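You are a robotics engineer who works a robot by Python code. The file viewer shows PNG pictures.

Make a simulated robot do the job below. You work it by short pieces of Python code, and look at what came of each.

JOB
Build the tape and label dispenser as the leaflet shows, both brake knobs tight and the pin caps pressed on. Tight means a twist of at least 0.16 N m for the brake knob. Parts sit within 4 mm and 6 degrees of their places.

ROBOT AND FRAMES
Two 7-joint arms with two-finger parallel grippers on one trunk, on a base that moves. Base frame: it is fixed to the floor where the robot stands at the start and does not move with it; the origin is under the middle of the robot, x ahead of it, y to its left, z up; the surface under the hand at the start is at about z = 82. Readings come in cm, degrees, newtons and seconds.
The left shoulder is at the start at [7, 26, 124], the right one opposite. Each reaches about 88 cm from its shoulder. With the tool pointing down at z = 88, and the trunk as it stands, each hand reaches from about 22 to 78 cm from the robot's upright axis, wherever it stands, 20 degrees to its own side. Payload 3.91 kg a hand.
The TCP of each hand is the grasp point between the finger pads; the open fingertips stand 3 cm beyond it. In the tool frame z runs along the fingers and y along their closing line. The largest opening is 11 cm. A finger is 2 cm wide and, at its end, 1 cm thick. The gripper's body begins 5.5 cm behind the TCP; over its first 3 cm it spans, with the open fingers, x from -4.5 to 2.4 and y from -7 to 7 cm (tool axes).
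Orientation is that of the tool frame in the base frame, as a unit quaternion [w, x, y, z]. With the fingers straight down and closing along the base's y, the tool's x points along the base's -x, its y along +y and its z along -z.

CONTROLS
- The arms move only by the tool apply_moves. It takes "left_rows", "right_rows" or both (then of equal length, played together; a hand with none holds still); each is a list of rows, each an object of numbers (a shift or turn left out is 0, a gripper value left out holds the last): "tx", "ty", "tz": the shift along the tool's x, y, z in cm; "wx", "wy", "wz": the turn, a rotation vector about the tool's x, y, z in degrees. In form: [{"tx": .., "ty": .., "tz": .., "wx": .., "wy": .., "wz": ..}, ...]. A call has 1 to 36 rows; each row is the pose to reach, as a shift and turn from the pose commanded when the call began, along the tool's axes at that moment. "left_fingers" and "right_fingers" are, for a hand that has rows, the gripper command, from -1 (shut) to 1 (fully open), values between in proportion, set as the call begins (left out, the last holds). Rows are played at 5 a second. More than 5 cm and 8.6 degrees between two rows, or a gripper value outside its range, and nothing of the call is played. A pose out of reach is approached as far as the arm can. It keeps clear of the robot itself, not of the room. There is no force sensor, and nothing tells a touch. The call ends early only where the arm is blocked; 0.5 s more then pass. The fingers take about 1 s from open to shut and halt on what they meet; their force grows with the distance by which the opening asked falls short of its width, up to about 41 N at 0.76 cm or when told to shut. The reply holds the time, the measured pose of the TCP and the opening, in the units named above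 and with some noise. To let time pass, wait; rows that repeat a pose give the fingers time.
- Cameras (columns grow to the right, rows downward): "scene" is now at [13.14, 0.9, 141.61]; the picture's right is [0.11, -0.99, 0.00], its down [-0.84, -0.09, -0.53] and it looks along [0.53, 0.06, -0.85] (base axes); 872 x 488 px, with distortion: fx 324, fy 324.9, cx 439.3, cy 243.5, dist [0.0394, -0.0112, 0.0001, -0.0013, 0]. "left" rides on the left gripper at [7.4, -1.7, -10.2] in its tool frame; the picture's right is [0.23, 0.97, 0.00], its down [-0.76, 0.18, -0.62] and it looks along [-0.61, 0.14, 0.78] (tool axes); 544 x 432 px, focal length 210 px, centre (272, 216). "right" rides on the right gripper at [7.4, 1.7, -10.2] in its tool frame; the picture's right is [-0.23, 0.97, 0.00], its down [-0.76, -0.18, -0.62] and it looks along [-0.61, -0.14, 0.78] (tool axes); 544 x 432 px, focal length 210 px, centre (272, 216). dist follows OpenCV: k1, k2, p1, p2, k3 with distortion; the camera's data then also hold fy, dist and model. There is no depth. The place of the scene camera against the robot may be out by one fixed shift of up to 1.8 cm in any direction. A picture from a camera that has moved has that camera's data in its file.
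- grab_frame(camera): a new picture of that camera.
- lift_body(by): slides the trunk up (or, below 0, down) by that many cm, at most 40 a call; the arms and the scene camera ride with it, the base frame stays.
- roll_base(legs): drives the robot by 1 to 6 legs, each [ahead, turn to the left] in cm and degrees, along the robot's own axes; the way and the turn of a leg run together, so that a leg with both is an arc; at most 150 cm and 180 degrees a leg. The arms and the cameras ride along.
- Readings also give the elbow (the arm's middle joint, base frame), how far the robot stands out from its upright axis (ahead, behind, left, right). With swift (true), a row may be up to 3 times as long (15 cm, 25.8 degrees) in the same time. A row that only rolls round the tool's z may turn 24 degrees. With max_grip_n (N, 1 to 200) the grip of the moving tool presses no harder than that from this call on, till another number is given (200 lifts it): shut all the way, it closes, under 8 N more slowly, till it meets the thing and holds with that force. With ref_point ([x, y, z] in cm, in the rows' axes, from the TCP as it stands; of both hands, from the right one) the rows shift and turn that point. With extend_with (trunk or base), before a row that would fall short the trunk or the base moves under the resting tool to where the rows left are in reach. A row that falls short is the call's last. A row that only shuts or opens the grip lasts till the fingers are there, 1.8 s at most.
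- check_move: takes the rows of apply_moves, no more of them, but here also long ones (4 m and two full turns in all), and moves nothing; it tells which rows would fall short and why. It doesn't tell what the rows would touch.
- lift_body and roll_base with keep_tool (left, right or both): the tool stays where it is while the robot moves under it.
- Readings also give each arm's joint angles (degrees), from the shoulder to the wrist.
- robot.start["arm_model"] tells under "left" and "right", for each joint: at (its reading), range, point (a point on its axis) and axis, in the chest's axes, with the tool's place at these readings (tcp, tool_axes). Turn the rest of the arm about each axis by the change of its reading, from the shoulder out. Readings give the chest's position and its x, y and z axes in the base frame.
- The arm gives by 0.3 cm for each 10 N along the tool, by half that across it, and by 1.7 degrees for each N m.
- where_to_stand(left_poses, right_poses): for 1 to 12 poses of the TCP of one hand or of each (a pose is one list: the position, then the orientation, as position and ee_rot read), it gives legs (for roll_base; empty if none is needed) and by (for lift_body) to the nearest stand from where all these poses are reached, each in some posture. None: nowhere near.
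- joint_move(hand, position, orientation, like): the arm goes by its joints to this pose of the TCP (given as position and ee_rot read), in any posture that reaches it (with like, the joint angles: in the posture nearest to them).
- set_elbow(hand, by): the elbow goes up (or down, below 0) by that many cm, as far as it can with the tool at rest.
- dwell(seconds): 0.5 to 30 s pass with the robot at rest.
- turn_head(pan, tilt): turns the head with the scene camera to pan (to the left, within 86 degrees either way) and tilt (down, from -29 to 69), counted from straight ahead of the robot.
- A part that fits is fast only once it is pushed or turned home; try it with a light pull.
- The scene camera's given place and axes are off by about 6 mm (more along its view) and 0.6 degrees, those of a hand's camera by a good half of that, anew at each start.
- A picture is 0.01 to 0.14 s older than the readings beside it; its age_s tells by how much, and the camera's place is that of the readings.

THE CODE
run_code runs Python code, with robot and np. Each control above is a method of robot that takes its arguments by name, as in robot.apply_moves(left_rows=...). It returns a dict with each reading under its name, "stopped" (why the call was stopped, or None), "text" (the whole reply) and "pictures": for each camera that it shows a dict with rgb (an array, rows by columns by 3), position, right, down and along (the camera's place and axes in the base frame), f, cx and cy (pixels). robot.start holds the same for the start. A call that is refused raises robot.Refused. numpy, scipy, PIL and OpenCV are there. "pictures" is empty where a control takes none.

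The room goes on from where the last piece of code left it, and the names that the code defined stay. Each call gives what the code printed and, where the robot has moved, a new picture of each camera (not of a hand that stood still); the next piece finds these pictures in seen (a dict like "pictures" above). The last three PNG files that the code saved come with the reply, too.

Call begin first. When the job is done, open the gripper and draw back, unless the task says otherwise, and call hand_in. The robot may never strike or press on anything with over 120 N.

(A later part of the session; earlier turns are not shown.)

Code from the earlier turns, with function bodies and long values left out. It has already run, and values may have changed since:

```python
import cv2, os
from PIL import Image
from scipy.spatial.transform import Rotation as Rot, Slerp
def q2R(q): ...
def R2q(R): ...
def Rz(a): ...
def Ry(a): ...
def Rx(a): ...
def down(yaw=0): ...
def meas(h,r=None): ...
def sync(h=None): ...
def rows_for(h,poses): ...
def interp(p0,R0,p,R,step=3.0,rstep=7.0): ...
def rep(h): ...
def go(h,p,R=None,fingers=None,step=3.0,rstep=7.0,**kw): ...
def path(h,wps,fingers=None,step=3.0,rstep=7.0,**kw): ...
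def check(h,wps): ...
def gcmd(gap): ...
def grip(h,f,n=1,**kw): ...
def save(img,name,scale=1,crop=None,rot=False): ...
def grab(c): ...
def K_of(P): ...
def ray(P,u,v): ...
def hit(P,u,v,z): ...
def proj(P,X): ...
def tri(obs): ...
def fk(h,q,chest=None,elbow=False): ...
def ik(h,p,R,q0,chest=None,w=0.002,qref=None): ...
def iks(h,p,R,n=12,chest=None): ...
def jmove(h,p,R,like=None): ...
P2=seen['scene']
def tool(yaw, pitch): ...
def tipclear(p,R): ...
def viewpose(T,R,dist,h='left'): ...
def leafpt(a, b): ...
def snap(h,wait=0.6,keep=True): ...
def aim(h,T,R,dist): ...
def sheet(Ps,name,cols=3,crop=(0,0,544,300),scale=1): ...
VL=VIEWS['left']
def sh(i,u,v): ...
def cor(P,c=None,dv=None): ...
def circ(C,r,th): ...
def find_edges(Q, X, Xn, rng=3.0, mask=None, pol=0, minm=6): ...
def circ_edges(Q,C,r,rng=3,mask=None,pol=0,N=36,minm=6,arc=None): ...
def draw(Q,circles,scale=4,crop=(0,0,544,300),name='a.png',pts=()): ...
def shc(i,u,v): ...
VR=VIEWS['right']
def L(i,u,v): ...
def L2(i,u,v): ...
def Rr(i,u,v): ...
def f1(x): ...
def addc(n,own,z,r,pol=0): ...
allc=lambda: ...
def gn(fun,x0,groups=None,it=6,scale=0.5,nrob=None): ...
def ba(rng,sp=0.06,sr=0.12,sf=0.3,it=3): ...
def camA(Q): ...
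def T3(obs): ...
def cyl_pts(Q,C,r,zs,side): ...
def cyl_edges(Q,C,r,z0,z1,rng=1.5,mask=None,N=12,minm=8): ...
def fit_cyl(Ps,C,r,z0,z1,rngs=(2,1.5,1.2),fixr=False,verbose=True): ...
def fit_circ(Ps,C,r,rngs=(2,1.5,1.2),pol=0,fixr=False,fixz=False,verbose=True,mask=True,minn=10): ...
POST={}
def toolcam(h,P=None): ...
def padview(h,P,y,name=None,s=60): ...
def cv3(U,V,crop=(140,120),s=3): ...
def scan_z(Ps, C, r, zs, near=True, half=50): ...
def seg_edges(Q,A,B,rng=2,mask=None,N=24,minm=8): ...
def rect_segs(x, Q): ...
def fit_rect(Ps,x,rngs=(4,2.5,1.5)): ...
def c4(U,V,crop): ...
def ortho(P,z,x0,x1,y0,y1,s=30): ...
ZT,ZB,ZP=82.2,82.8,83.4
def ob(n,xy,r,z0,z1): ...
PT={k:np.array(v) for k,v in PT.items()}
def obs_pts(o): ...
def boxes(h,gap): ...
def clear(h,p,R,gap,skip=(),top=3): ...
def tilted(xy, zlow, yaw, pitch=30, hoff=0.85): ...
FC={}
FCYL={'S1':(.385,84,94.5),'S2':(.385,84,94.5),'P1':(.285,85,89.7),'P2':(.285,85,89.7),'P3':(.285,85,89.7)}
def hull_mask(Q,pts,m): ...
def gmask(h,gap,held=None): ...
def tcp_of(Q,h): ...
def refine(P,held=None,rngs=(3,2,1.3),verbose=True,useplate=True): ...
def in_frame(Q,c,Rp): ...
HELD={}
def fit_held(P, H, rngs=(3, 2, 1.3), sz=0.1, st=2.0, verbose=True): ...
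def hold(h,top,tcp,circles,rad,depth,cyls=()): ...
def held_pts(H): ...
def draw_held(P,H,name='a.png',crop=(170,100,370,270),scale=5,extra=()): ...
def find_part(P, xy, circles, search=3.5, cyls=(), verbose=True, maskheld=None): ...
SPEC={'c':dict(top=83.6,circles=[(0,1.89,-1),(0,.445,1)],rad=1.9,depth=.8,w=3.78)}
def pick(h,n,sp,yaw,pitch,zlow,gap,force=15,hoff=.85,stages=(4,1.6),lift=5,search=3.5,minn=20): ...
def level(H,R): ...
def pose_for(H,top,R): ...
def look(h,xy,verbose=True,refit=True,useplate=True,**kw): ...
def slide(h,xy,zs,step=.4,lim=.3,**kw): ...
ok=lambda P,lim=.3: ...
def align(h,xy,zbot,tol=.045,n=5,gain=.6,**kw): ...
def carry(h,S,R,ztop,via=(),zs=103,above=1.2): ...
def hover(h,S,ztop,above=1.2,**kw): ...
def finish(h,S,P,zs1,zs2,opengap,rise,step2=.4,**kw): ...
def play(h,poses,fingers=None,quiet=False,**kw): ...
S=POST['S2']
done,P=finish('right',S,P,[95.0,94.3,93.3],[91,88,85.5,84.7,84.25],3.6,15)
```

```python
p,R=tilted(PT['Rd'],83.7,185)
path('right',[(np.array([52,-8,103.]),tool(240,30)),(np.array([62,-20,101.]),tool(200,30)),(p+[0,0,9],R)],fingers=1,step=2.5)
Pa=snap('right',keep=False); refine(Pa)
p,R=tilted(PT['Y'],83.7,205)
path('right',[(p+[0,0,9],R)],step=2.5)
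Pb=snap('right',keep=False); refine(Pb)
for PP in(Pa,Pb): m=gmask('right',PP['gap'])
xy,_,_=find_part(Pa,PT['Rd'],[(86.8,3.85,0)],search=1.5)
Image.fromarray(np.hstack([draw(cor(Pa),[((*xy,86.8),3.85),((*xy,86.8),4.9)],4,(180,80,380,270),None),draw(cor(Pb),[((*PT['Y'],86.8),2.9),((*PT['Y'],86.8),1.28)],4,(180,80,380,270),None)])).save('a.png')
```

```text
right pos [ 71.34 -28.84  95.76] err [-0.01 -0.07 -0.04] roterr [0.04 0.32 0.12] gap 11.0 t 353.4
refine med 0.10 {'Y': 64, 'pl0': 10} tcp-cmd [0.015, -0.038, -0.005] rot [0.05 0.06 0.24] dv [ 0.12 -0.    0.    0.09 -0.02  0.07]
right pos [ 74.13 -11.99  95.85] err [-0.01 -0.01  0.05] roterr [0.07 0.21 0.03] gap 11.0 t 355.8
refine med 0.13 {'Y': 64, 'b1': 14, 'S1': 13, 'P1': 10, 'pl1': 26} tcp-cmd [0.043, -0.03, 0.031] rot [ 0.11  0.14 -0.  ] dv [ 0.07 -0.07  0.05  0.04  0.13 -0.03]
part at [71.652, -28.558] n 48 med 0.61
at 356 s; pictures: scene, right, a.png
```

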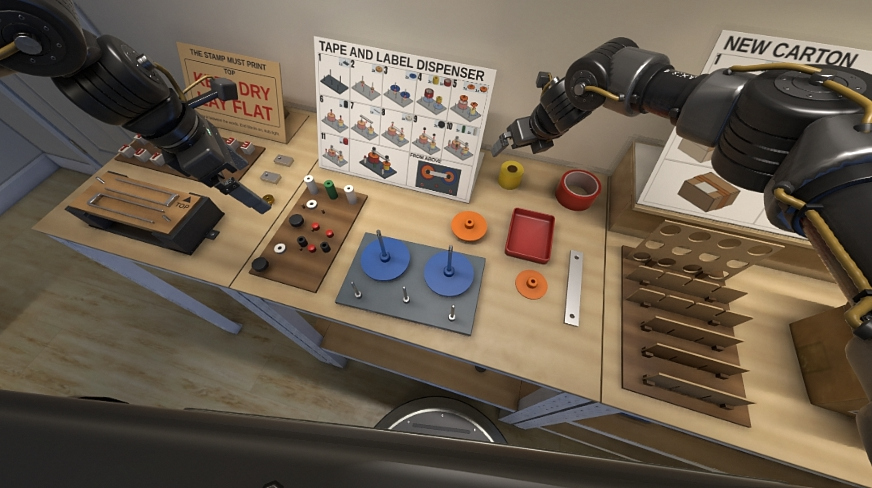

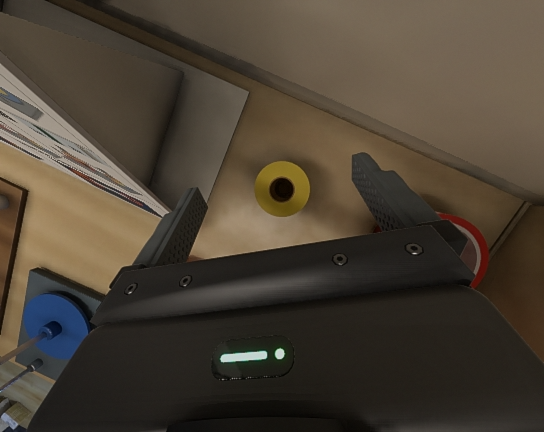

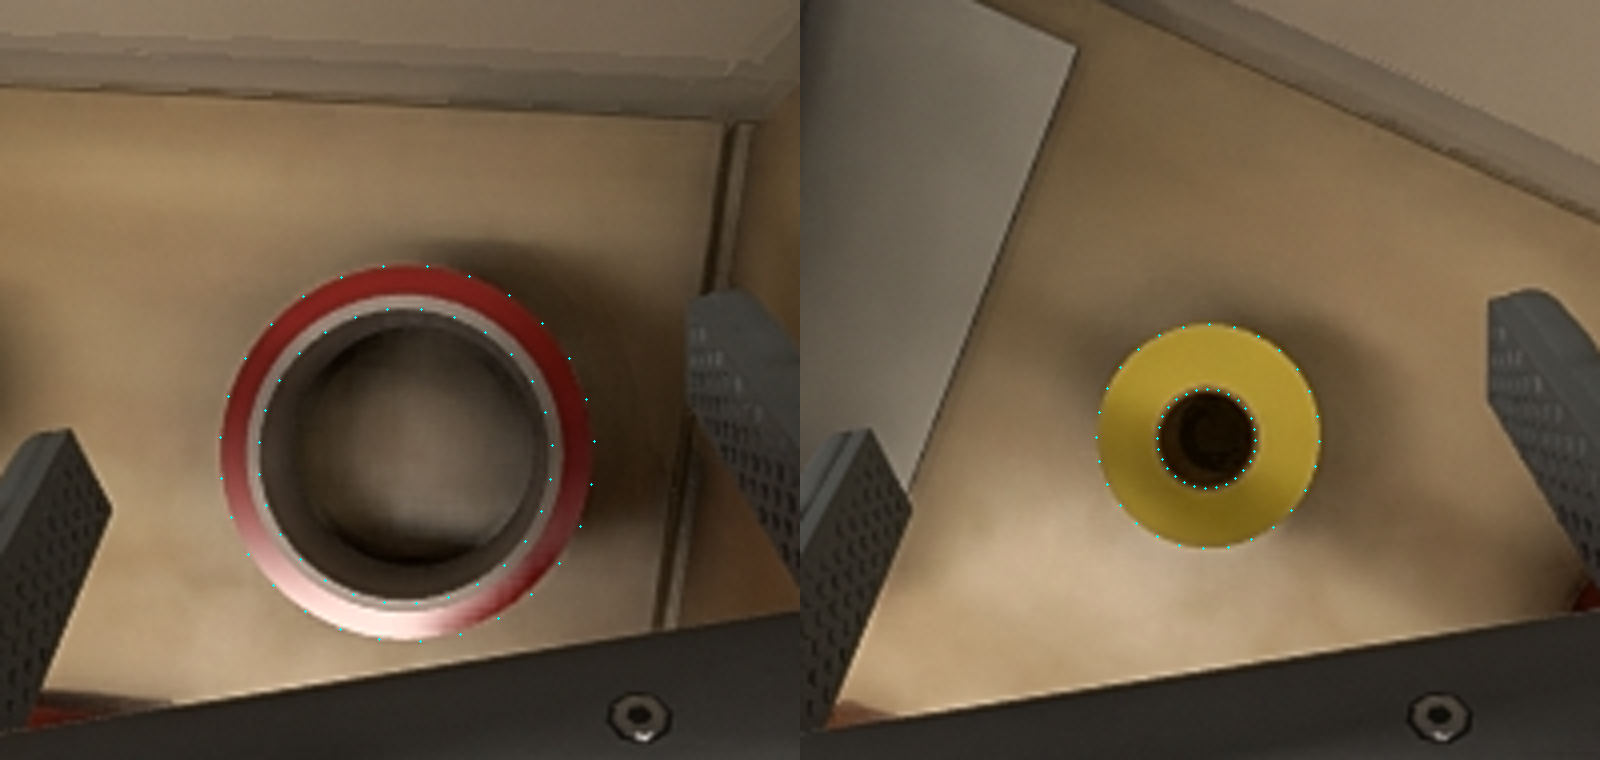

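```python
Ps=[Pa,VR[9],VR[11],VR[12],VR[10],VR[13],VL[18]]
x=fit_circ(Ps,(71.7,-28.5,86.85),3.78,rngs=(1.5,1.2,1.0),pol=1); x2=fit_circ(Ps,x[:3],4.15,rngs=(1.5,1.2),pol=-1); x3=fit_circ([Pa],x[:3],4.87,rngs=(1.5,1.2),fixz=True)
PT['Rd']=x[:2]; ob('Rd',x[:2],4.9,ZT,86.9); FC['Rd']=[(x[:3],x[3],1)]
SPEC['Y']=dict(top=86.8,circles=[(0,2.907,0),(0,1.277,1)],rad=2.95,depth=4.75,w=5.7)
P=pick('right','Y',SPEC['Y'],205,30,83.7,7.8,force=20,stages=(6.5,4),lift=8)
```

```text
[71.725, -28.519, 86.809, 3.784] views 7 n 197 med 0.11
[71.724, -28.518, 86.808, 4.141] views 7 n 185 med 0.11
[71.692, -28.533, 86.809, 4.847] views 1 n 38 med 0.11
part at [74.888, -11.673] n 96 med 0.20
 h 6.5 off [ 0.07 -0.1  -0.12] moved [-0.02 -0.05]
part at [74.938, -11.709] n 94 med 0.30
 h 4 off [ 0.07 -0.05 -0.07] moved [ 0.05 -0.04]
no features
part at [74.862, -11.731] n 86 med 0.25
 h 0 off [ 0.03 -0.14  0.01] moved [-0.08 -0.02]
right pos [ 74.16 -11.94  86.81] err [ 0.07  0.08 -0.06] roterr [-0.07  0.17  0.11] gap 5.76 t 364.5
gap 5.76
gap 5.76
held: med 0.20 [39, 53] shift [-0.015, 0.016, -0.042] tilt [ 1.74 -0.21] c [0.673, -0.02, 0.527]
at 368 s; pictures: scene, right, a.png
```

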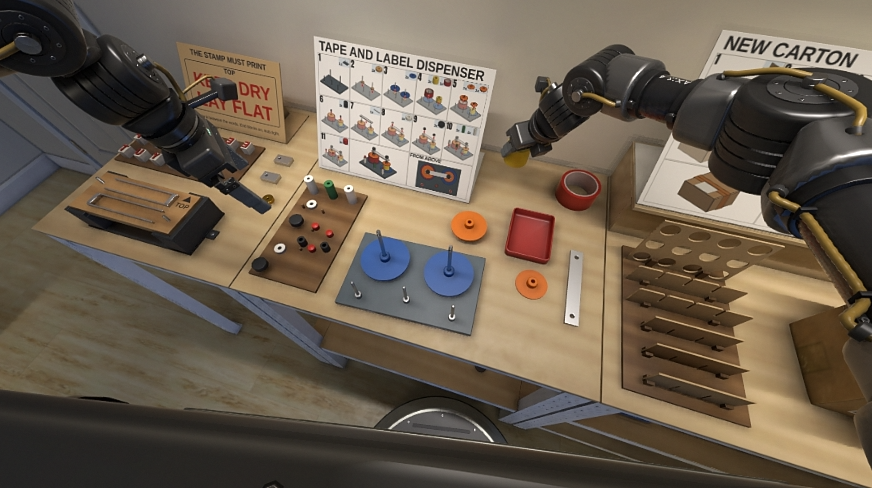

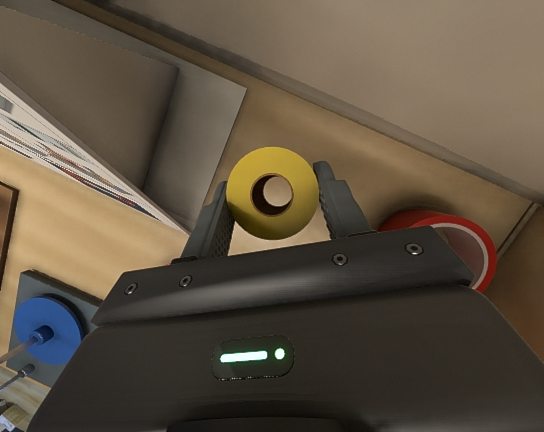

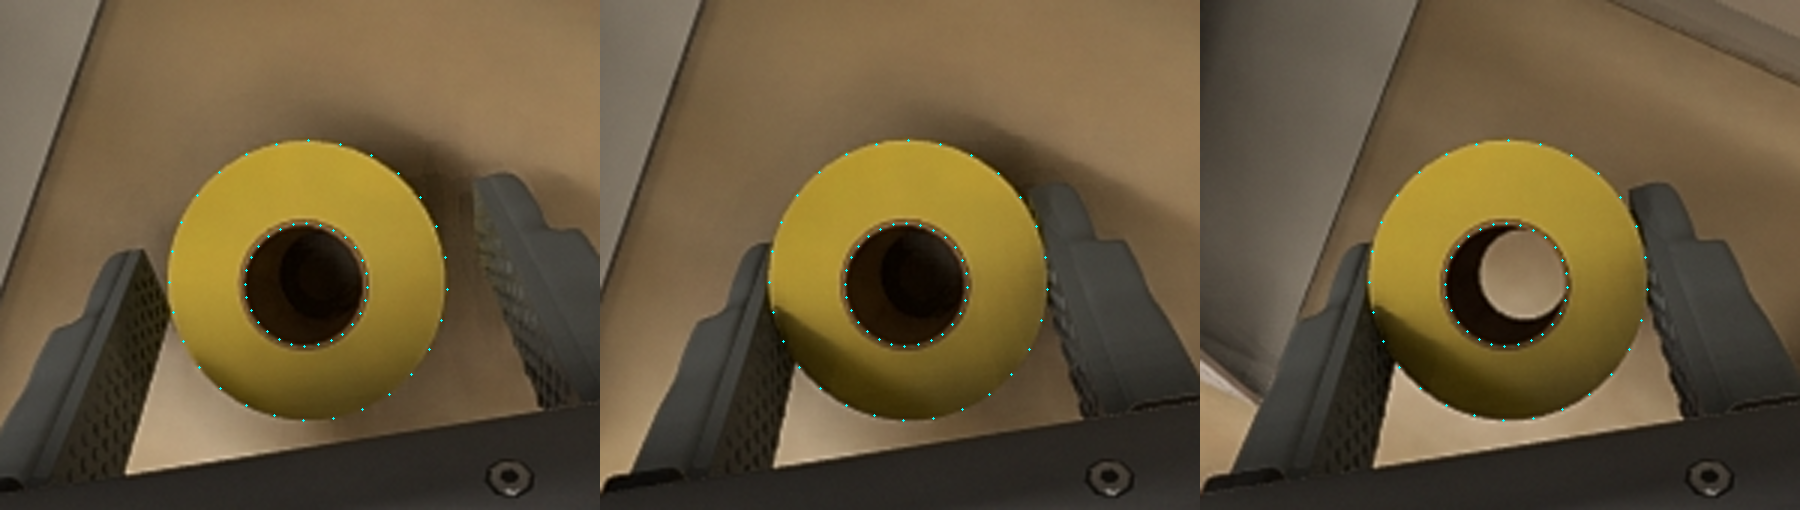

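```python
H=dict(HELD['right']); H['R']=tilted(PT['Y'],83.7,205)[1].T.copy()
Q=in_frame(toolcam('right',P),H['c'],H['R'])
for z,r,pol in((0,2.907,0),(0,1.36,1),(-4.75,1.25,-1)):
    e=circ_edges(Q,(0,0,z),r,2,gmask('right',P['gap']),pol,N=48)
    x,res,_=gn(lambda x:((proj(Q,circ((x[0],x[1],z),x[2],e[:,0]))-e[:,1:3])*e[:,3:5]).sum(1),np.array([0,0,r]),it=6,scale=.3); print(z,x.round(3).tolist(),len(e),np.median(np.abs(res)).round(2))
draw_held(P,dict(H,circles=[(0,2.907,0),(0,1.36,1),(-4.75,1.25,-1)]),crop=(215,135,335,250),scale=8);
```

```text
0 [0.001, 0.028, 2.911] 31 0.07
0 [0.019, -0.039, 1.314] 45 0.25
-4.75 [-0.019, 0.038, 1.252] 45 0.18
at 368 s; pictures: a.png
```

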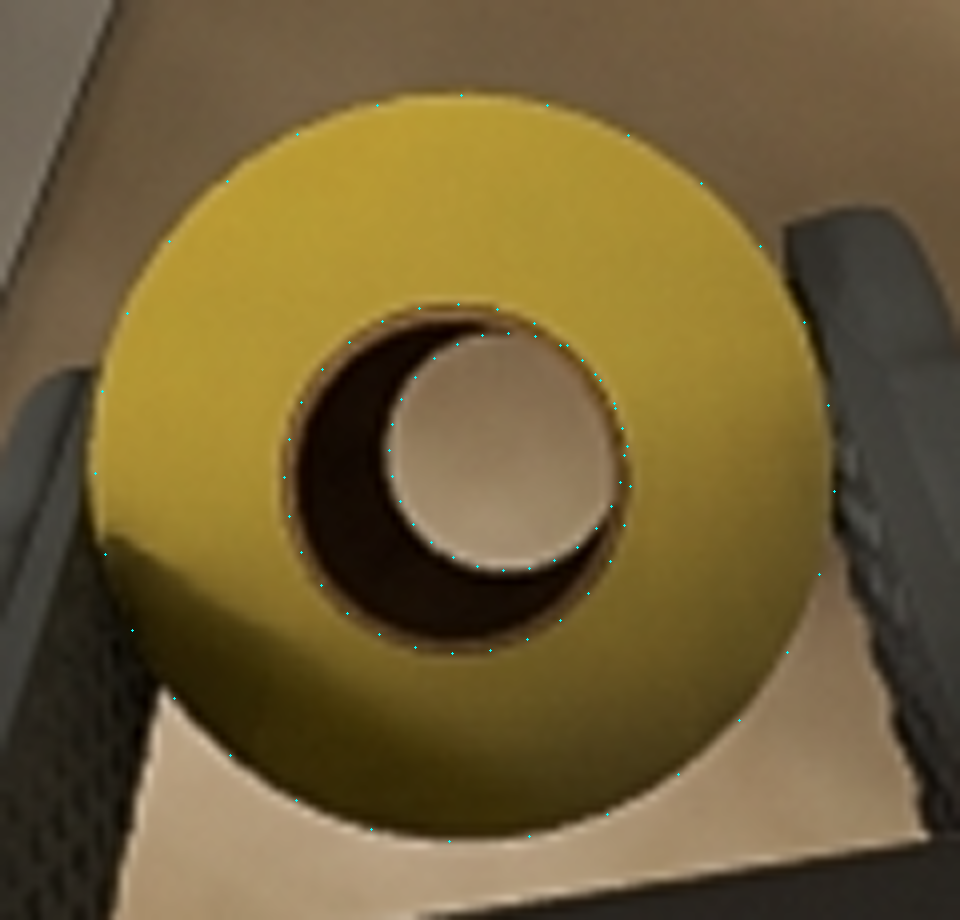

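```python
H['c']=H['c']+H['R']@[0,.028,0]; H['circles']=[(0,2.91,0)]; HELD['right']=H; S=POST['S2']
go('right',[68,-13,103],step=2.5)
carry('right',S,tool(275,30),95.4,via=[((56,-8),tool(240,30))],zs=104)
P=align('right',S,96.6,n=2,tol=.1,st=.3)
pics=slide('right',S,[92,88,86.4],P=P,step=.8,st=.3)
P=align('right',S,86.3,n=3,tol=.06,st=.3)
draw_held(P,P['H'],crop=(180,110,380,270),scale=4,extra=[(np.r_[S[:2],85.9],.9)]);
```

```text
right pos [ 67.98 -12.83 103.06] err [-0.02  0.17  0.06] roterr [-0.02  0.07 -0.  ] gap 5.76 t 369.4
right pos [ 44.95   1.24 101.42] err [ 0.04  0.09 -0.05] roterr [ 0.1  -0.02 -0.22] gap 5.76 t 372.8
[89.9, 18.3, -100.9, 109.9, -49.8, -1.6, -95.1]
  bottom z 96.54 xy err [0.131, -0.1] tilt [ 0.01 -0.05] slip [-0.01 -0.01  0.03] tcp-cmd [ 0.13 -0.1  -0.09] gap 5.76
  bottom z 96.59 xy err [0.039, 0.031] tilt [-0.03 -0.03] slip [-0.01 -0.01  0.03] tcp-cmd [ 0.11 -0.02 -0.08] gap 5.76
  bottom z 91.95 xy err [0.013, -0.049] tilt [-0.06  0.02] slip [-0.01 -0.01  0.04] tcp-cmd [ 0.11 -0.07 -0.1 ] gap 5.76
  bottom z 88.10 xy err [0.036, 0.055] tilt [-0.05  0.01] slip [-0.01 -0.01  0.04] tcp-cmd [ 0.14 -0.    0.05] gap 5.76
  bottom z 86.30 xy err [-0.01, 0.004] tilt [-0.    0.06] slip [-0.01 -0.01  0.04] tcp-cmd [ 0.12 -0.01 -0.08] gap 5.76
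  bottom z 86.30 xy err [-0.007, 0.003] tilt [-0.01  0.06] slip [-0.01 -0.01  0.04] tcp-cmd [ 0.13 -0.01 -0.07] gap 5.76
at 381 s; pictures: scene, right, a.png
```

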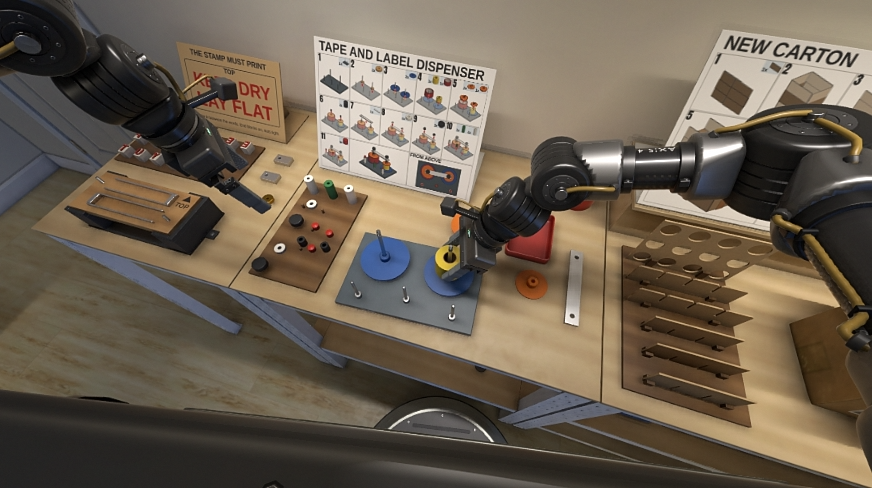

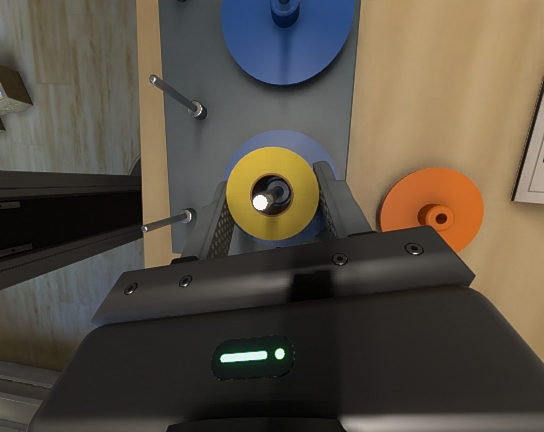

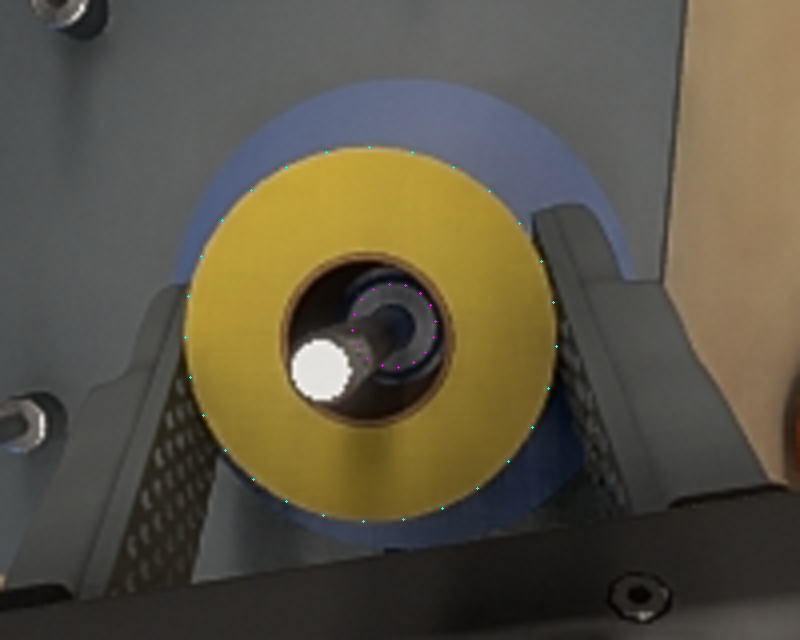

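```python
done,P=finish('right',S,P,[85.3,84.5],[],7.6,14,st=.3)
if done:
    x=fit_circ([P],(*S[:2],89.2),2.91,fixr=True,mask=gmask('right',P['gap'])); ob('Y',S,2.92,84.45,89.25); FCYL['S2']=(.385,90,94.5)
    FC['Y']=[(np.r_[x[:2],89.2],2.91,0)]
```

```text
bottom z 85.27 xy err [0.005, -0.041] tilt [0.02 0.  ] slip [-0.01 -0.01  0.04] tcp-cmd [ 0.14 -0.06 -0.07] gap 5.76
  bottom z 84.54 xy err [-0.051, -0.018] tilt [0.03 0.02] slip [-0.01 -0.01  0.04] tcp-cmd [ 0.08 -0.07  0.01] gap 5.76
right pos [44.77  1.22 89.39] err [-0.01  0.01  0.03] roterr [-0.05 -0.18 -0.26] gap 7.56 t 385.3
right pos [ 44.79   1.22 103.49] err [0.01 0.01 0.13] roterr [-0.05 -0.18 -0.26] gap 7.56 t 387.7
refine med 0.15 {'oL': 13, 'b1': 31, 'b2': 27, 'S1': 32, 'P1': 24, 'P2': 30, 'pl0': 24, 'pl1': 27, 'pl2': 21, 'pl3': 27} tcp-cmd [0.105, -0.023, -0.004] rot [-0.04 -0.04 -0.13] dv [ 0.05 -0.02 -0.01  0.05  0.11 -0.17]
[44.745, 1.979, 89.305, 2.91] views 1 n 38 med 0.04
at 388 s; pictures: scene, right, a.png
```

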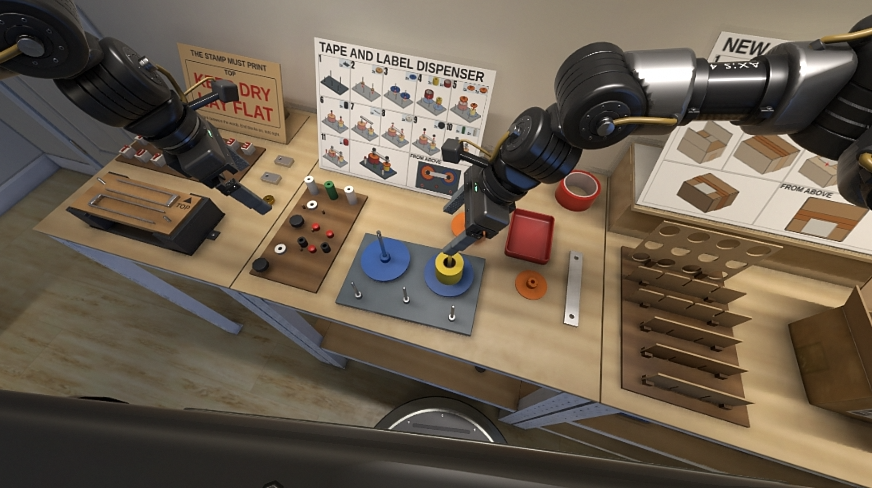

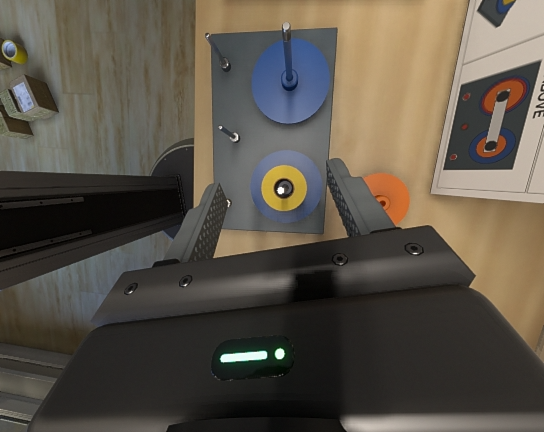

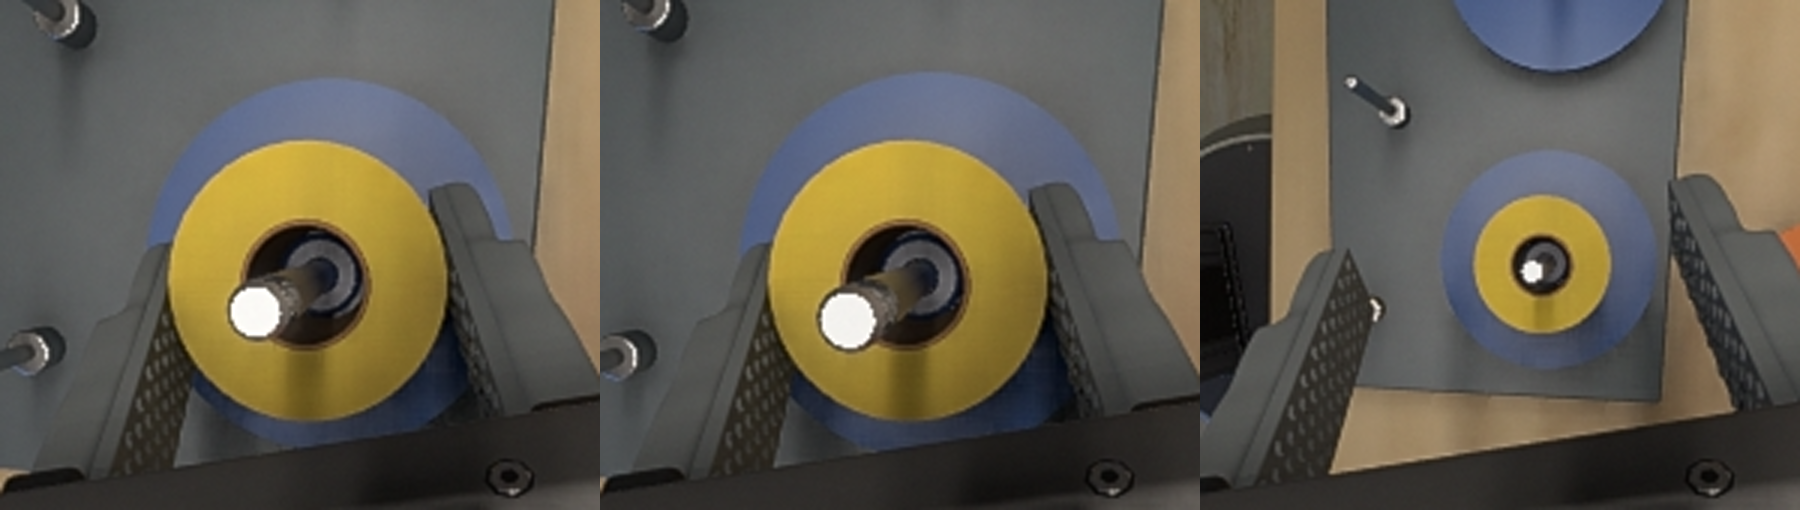

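```python
Ps=seen['scene']
Image.fromarray(np.hstack([cv2.resize(P2['rgb'][140:290,530:680],None,fx=5,fy=5,interpolation=cv2.INTER_CUBIC),cv2.resize(Ps['rgb'][110:260,540:690],None,fx=5,fy=5,interpolation=cv2.INTER_CUBIC)])).save('a.png')
def foot(P,p,R,name):
    Q=cor(P) if 'hand' in P else P; a=cv2.resize(P['rgb'],None,fx=2,fy=2,interpolation=cv2.INTER_CUBIC)
    for n,c,hw,Rb in boxes('right',11)[:6]:
        V=np.array([[i,j,k] for i in(-1,1) for j in(-1,1) for k in(-1,1)])*hw; X=(V@Rb.T+c)@R.T+p; X[:,2]=np.minimum(X[:,2],X[:,2].min()+0*X[:,2]); 
        cv2.polylines(a,[cv2.convexHull((proj(Q,X)*2).astype(np.int32))],True,(0,255,255),1)
    Image.fromarray(a).save(name)
foot(VR[11],*tilted(PT['Rd'],83.7,178),'b.png'); save(Pa,'c.png',2)
```

```text
at 388 s; pictures: a.png, b.png, c.png
```

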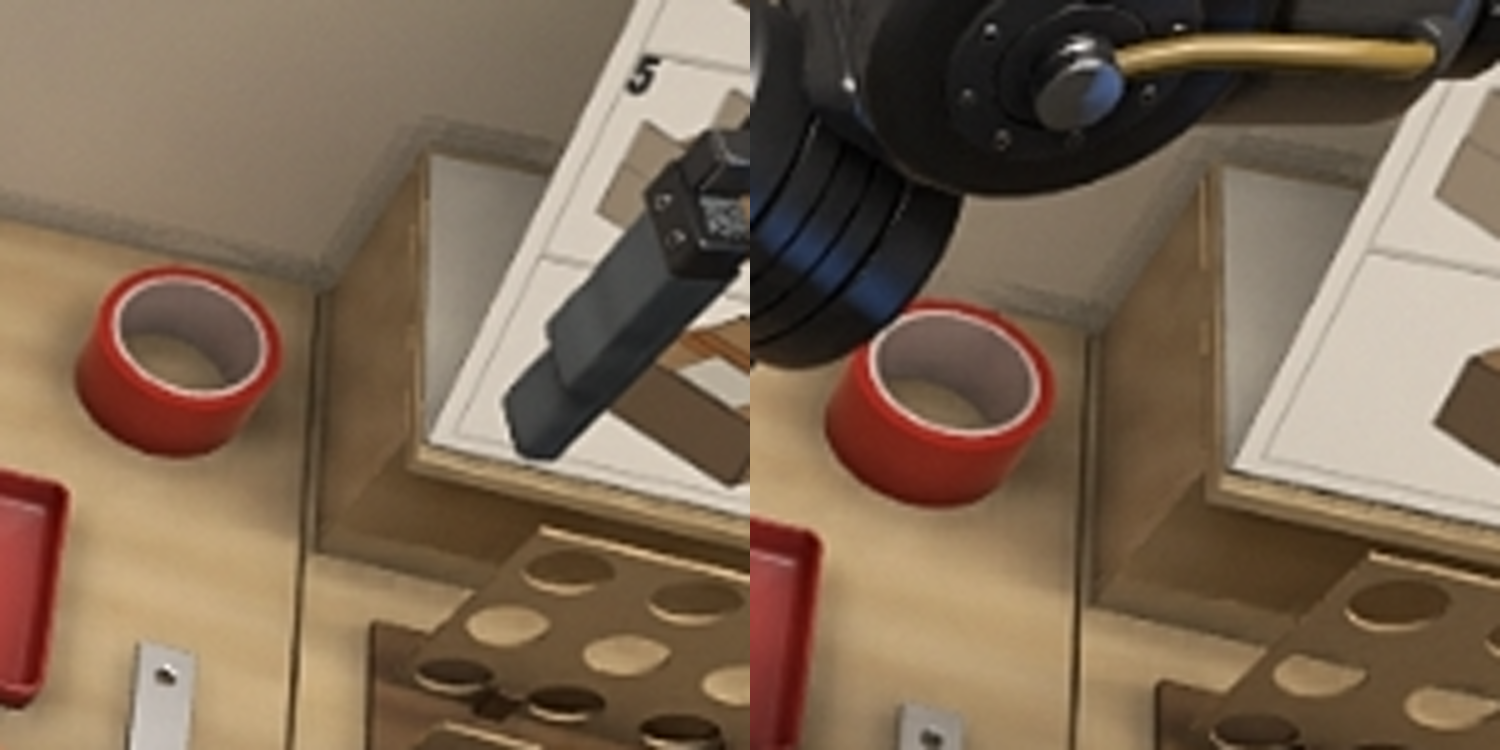

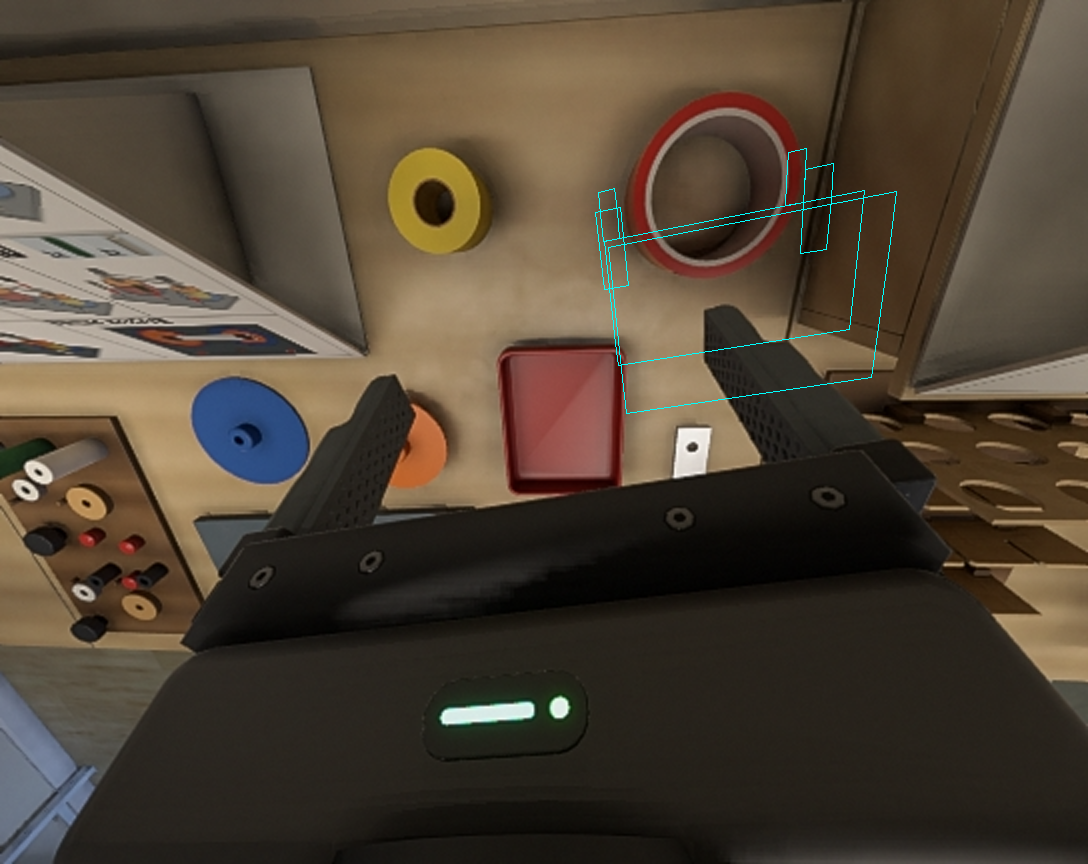

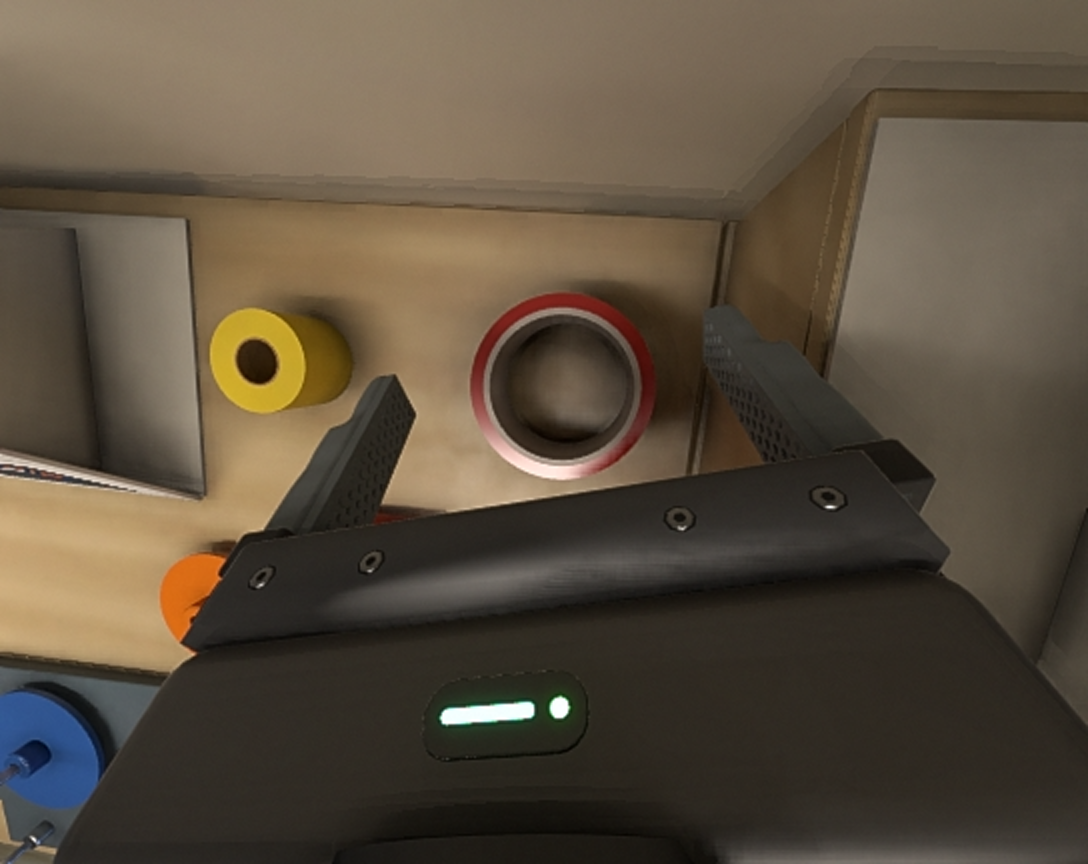

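```python
A=hit(cor(VR[11]),800/2,330/2,82.1); B=hit(cor(Pa),738/2,222/2,82.1); print(A,B)
print(tri([(cor(VR[11]),897/2,397/2),(P2,530+412/5,140+465/5),(Ps,540+(1208-750)/5,110+497/5)]))
print(tri([(cor(Pa),873/2,92/2),(P2,530+424/5,140+152/5),(Ps,540+(1215-750)/5,110+167/5)]))
d=(B-A)[:2]; print(np.degrees(np.arctan2(d[1],d[0])))
for i,s in enumerate(np.linspace(-.03,1,30)):
    X=A*(1-s)+B*s; ob('rack%d'%i,X[:2]+[0,-.5],.5,ZT,96)
for yaw in(130,140,150,160,170,180):
    p,R=tilted(PT['Rd'],83.7,yaw); q,e=ik('right',p,R,[80,20,-100,70,-50,-10,-20]); print('Rd',yaw,q.round(0),round(e,2),clear('right',p,R,11,skip=['Rd'],top=2))
```

```text
[ 60.94 -35.82  82.1 ] [ 79.87 -39.23  82.1 ]
(array([ 59.6 , -34.83,  93.51]), [0.5018107301494339, 0.18715073057313458, 0.3299755583862218])
(array([ 80.  , -38.91,  93.51]), [0.4145111380990099, 0.2740706370122551, 0.16428267836636842])
-10.189110411140593
Rd 130 [ 55.  12. -44.  44. -45. -72. -61.] 0.0 [(3.04, 'rack10', 'tip'), (3.09, 'rack9', 'tip')]
Rd 140 [ 53.  15. -44.  51. -46. -69. -68.] 0.0 [(2.61, 'rack12', 'tip'), (2.63, 'rack11', 'tip')]
Rd 150 [ 52.  18. -45.  55. -47. -64. -75.] 0.0 [(2.35, 'rack11', 'finger'), (2.36, 'rack13', 'tip')]
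Rd 160 [ 52.  22. -49.  58. -49. -57. -79.] 0.0 [(2.07, 'rack13', 'finger'), (2.13, 'rack12', 'finger')]
Rd 170 [ 59.  26. -65.  59. -50. -42. -74.] 0.0 [(1.98, 'rack8', 'finger'), (1.99, 'rack10', 'finger')]
Rd 180 [ 62.  29. -73.  61. -48. -32. -79.] 0.0 [(0.21, 'rack0', 'body2'), (0.32, 'rack1', 'body2')]
at 388 s; pictures: none, as the robot has not moved
```

```python
SPEC['Rd']=dict(top=86.81,circles=[(0,3.784,1),(0,4.141,-1),(0,4.85,0)],rad=4.9,depth=4.75,w=9.6)
p,R=tilted(PT['Rd'],83.7,155)
wps=[(np.array([54,-8,104.]),tool(230,30)),(np.array([64,-20,103.]),tool(180,30)),(p+[0,0,13],R)]
check('right',wps+[(p,R)])
r=path('right',wps,fingers=1,step=2.5); print(r['right_joint angles'],r['right_elbow'])
P=pick('right','Rd',SPEC['Rd'],155,30,83.7,11,force=20,stages=(8,4),lift=8)
```

```text
every row is in reach
right pos [ 70.83 -28.06  99.77] err [-0.12  0.1  -0.03] roterr [ 0.12  0.28 -0.23] gap 10.97 t 392.8
[89.2, 23.8, -103.1, 69.2, -67.0, -23.9, -20.7] [42.7, -38.58, 128.47]
no features
part at [71.687, -28.575] n 142 med 0.11
 h 8 off [-0.05  0.07  0.08] moved [-0.04 -0.06]
no features
part at [71.503, -28.445] n 125 med 0.12
 h 4 off [-0.15  0.13  0.08] moved [-0.18  0.13]
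no features
part at [71.763, -28.353] n 92 med 0.17
 h 0 off [0.02 0.23 0.  ] moved [0.26 0.09]
moved at the last step, stop
at 399 s; pictures: scene, right, a.png
```

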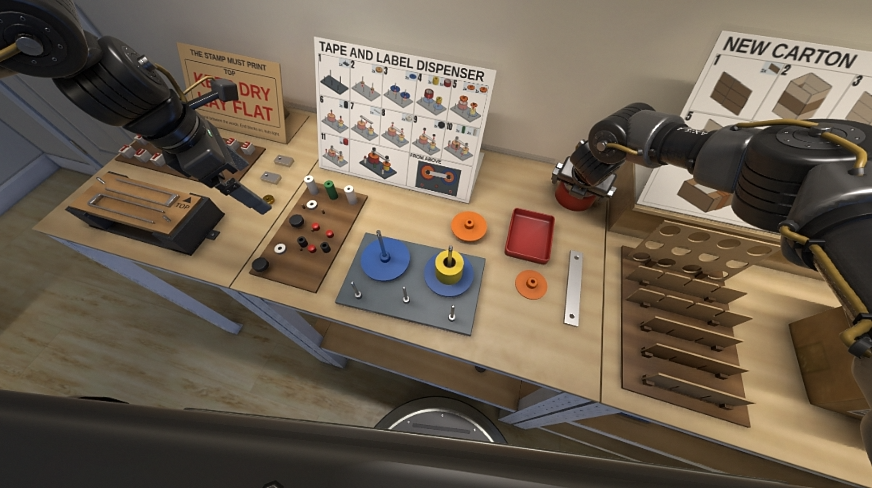

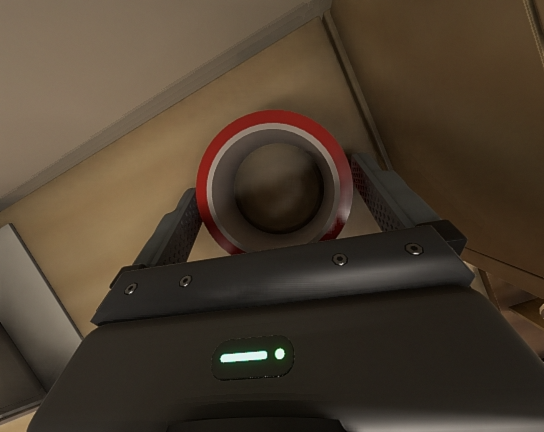

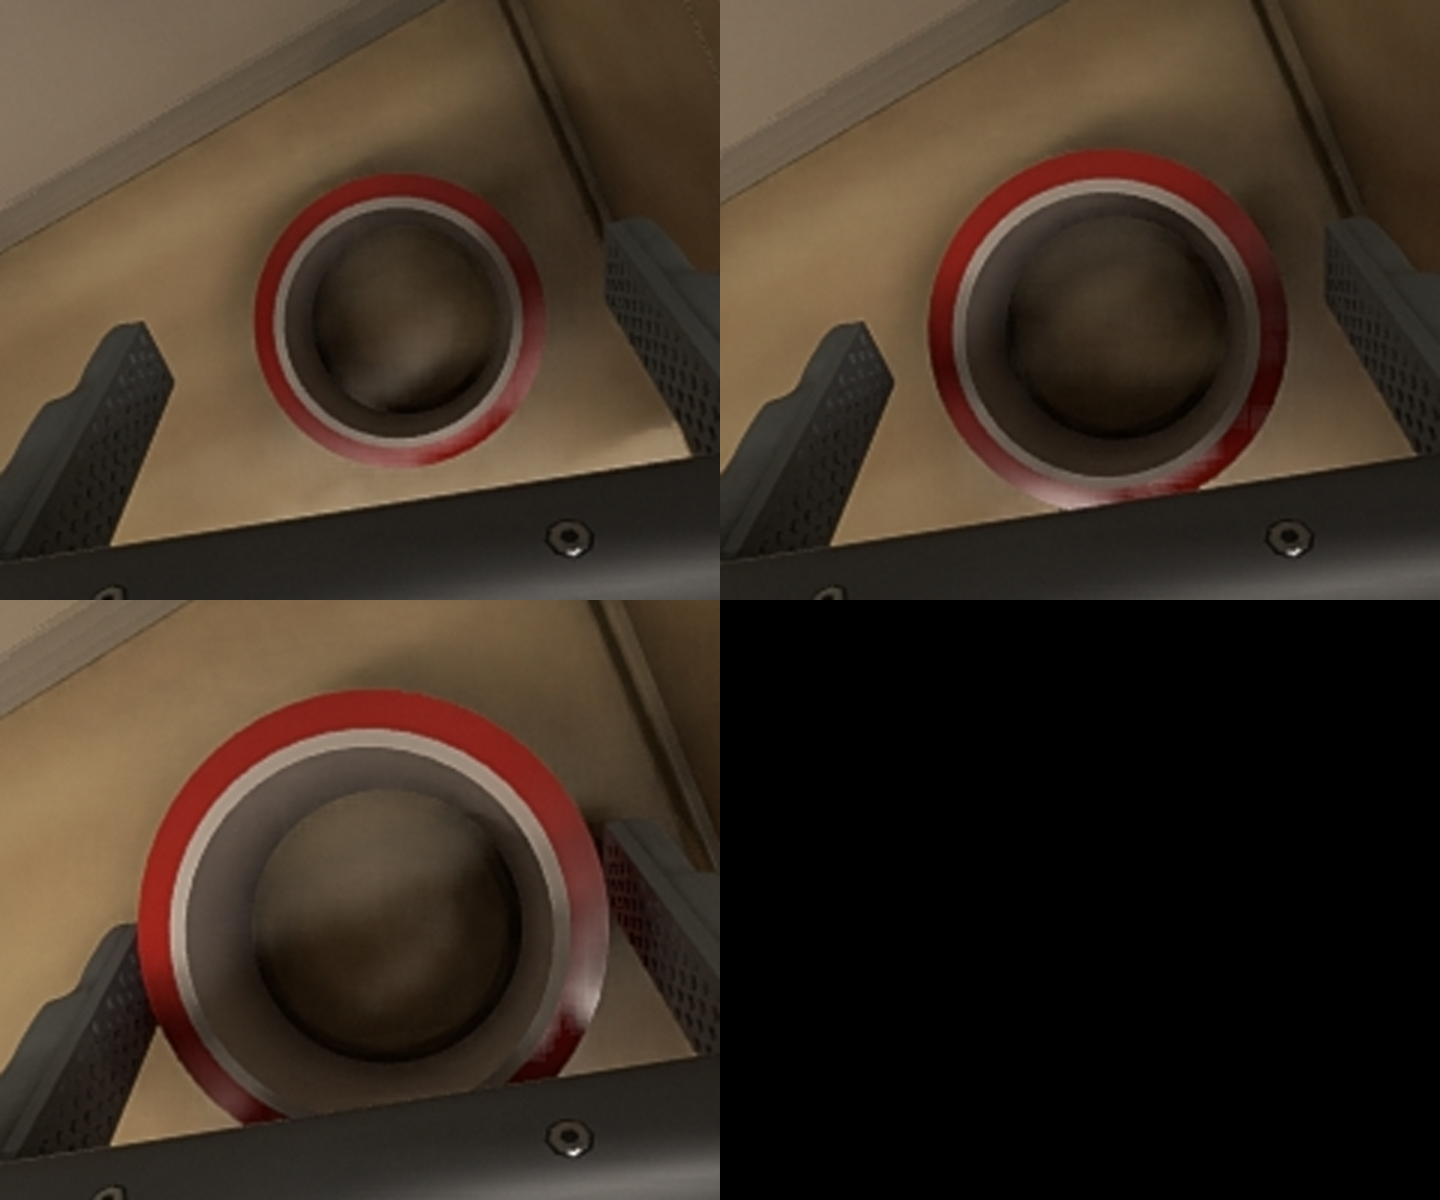

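```python
PT['Rd']=np.array([71.7,-28.5])
P=pick('right','Rd',SPEC['Rd'],155,30,83.7,11,force=20,stages=(),lift=9)
```

```text
no features
part at [71.673, -28.535] n 91 med 0.20
 h 0 off [ 0.01  0.09 -0.02] moved [-0.03 -0.03]
right pos [ 70.85 -28.19  86.82] err [-0.08 -0.05  0.02] roterr [ 0.18  0.15 -0.08] gap 9.67 t 401.8
gap 9.67
gap 9.67
held: med 0.14 [30, 38, 28] shift [0.105, -0.005, -0.011] tilt [0.17 0.78] c [0.848, -0.04, 0.458]
at 405 s; pictures: scene, right, a.png
```

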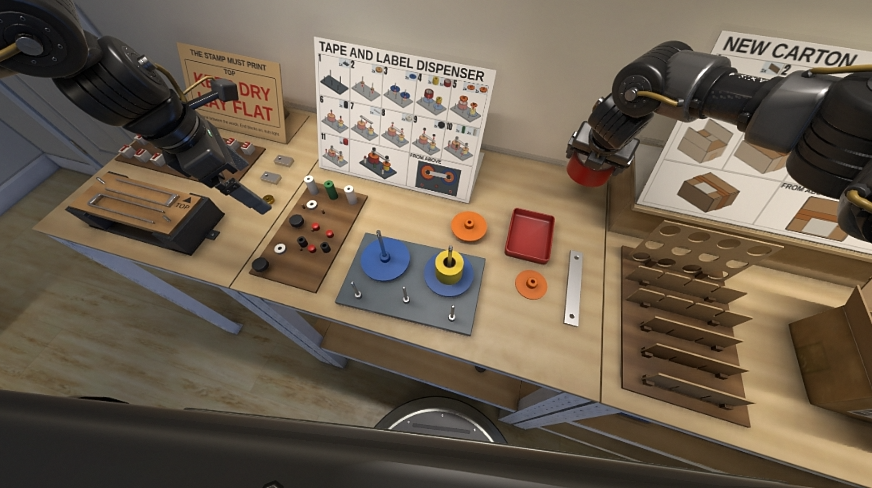

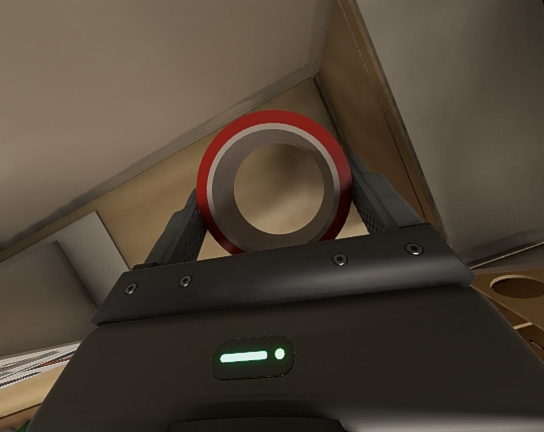

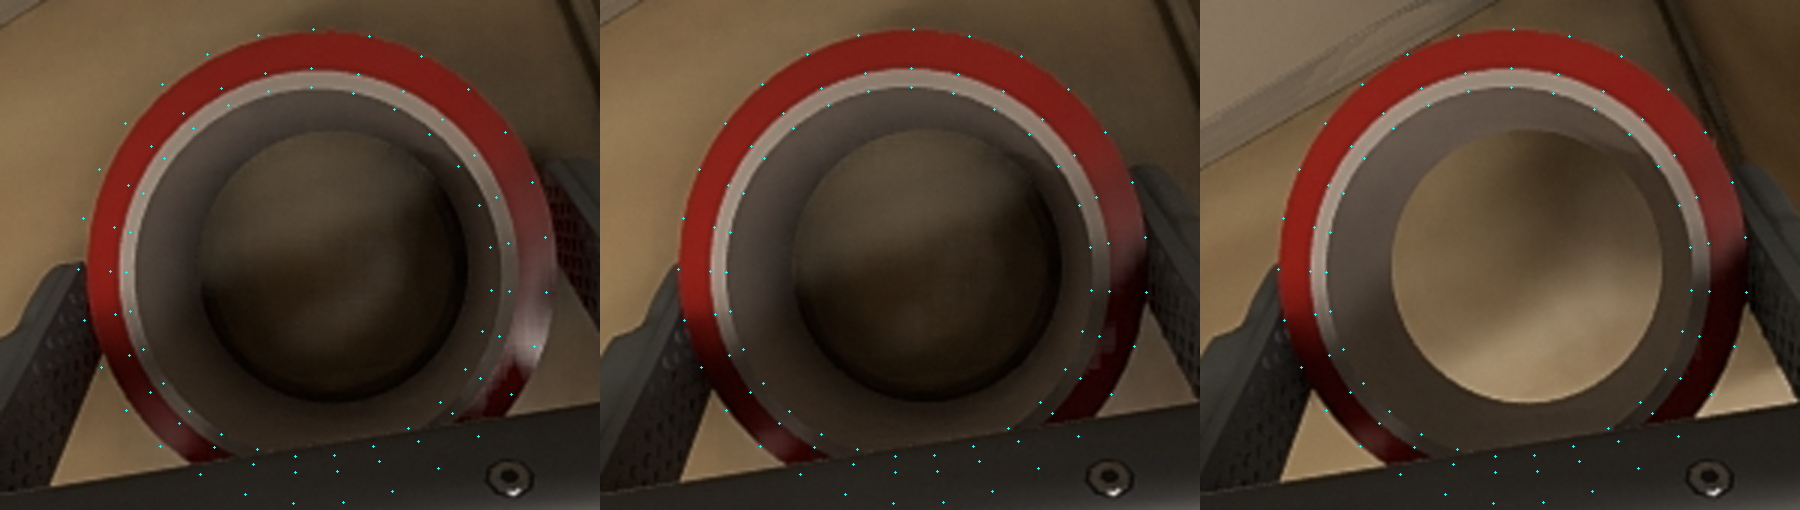

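```python
H=dict(HELD['right']); H['circles']=[(0,3.784,1),(0,4.141,-1),(0,4.85,0),(-4.8,3.784,0)]
H=fit_held(P,H); print(Rot.from_matrix(tool(155,30)@H['R']).as_rotvec(degrees=True)); HELD['right']=H; S=POST['S1']
for yaw in(200,210,220,230,240,280,290,300,310):
    o=[]
    for z in(101.5,89.25):
        p,R=pose_for(H,[S[0],S[1],z],tool(yaw,30)); q,e=ik('right',p,R,[80,0,-100,70,-60,-10,-60]); o+=[q.round(0),round(e,2)]
    print(yaw,*o,clear('right',p,R,11,top=3))
```

```text
held: med 0.18 [30, 37, 27, 54] shift [-0.017, 0.004, 0.015] tilt [-0.16 -0.54] c [0.841, -0.036, 0.436]
[-0.13  0.02 -0.05]
200 [  99.  -22. -109.   91.  -69.  -22.    4.] 0.0 [ 68. -17. -98.  77. -72. -49. -22.] 0.0 [(1.22, 'S1', 'body'), (1.47, 'P1', 'body'), (1.7, 'b1', 'tip')]
210 [  97.  -18. -107.   94.  -66.  -25.   -9.] 0.0 [ 65. -13. -94.  80. -67. -49. -39.] 0.0 [(1.22, 'S1', 'body'), (1.7, 'b1', 'tip'), (2.23, 'P1', 'body')]
220 [  94.  -14. -105.   96.  -63.  -25.  -23.] 0.0 [ 64.  -9. -92.  83. -62. -47. -54.] 0.0 [(1.22, 'S1', 'body'), (1.7, 'b1', 'tip'), (1.89, 'P1', 'finger')]
230 [  92.  -10. -102.   96.  -59.  -24.  -38.] 0.0 [ 64.  -6. -91.  84. -58. -42. -68.] 0.0 [(1.22, 'S1', 'body'), (1.7, 'b1', 'tip'), (1.77, 'S2', 'body2')]
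240 [  90.   -6. -100.   96.  -57.  -21.  -53.] 0.0 [ 65.  -4. -91.  84. -55. -35. -79.] 0.0 [(1.22, 'S1', 'body'), (1.7, 'b1', 'tip'), (2.28, 'P2', 'body')]
280 [  89.   -4. -100.   84.  -51.    6. -101.] 0.0 [  73.   -5. -100.   71.  -50.   -1. -117.] 0.0 [(1.22, 'S1', 'body'), (1.7, 'b1', 'tip'), (2.78, 'P2', 'finger')]
290 [  90.   -6. -102.   79.  -50.   15. -111.] 0.0 [  75.   -8. -104.   66.  -49.    9. -125.] 0.0 [(1.22, 'S1', 'body'), (1.7, 'b1', 'tip'), (2.18, 'S2', 'body2')]
300 [  92.   -8. -106.   73.  -49.   24. -121.] 0.0 [  78.  -12. -110.   60.  -47.   20. -133.] 0.0 [(1.22, 'S1', 'body'), (1.7, 'b1', 'tip'), (1.92, 'S2', 'body2')]
310 [  95.  -12. -112.   67.  -47.   34. -130.] 0.0 [  81.  -17. -119.   53.  -44.   32. -139.] 0.0 [(1.22, 'S1', 'body'), (1.7, 'b1', 'tip'), (2.82, 'Y', 'body')]
at 405 s; pictures: none, as the robot has not moved
```

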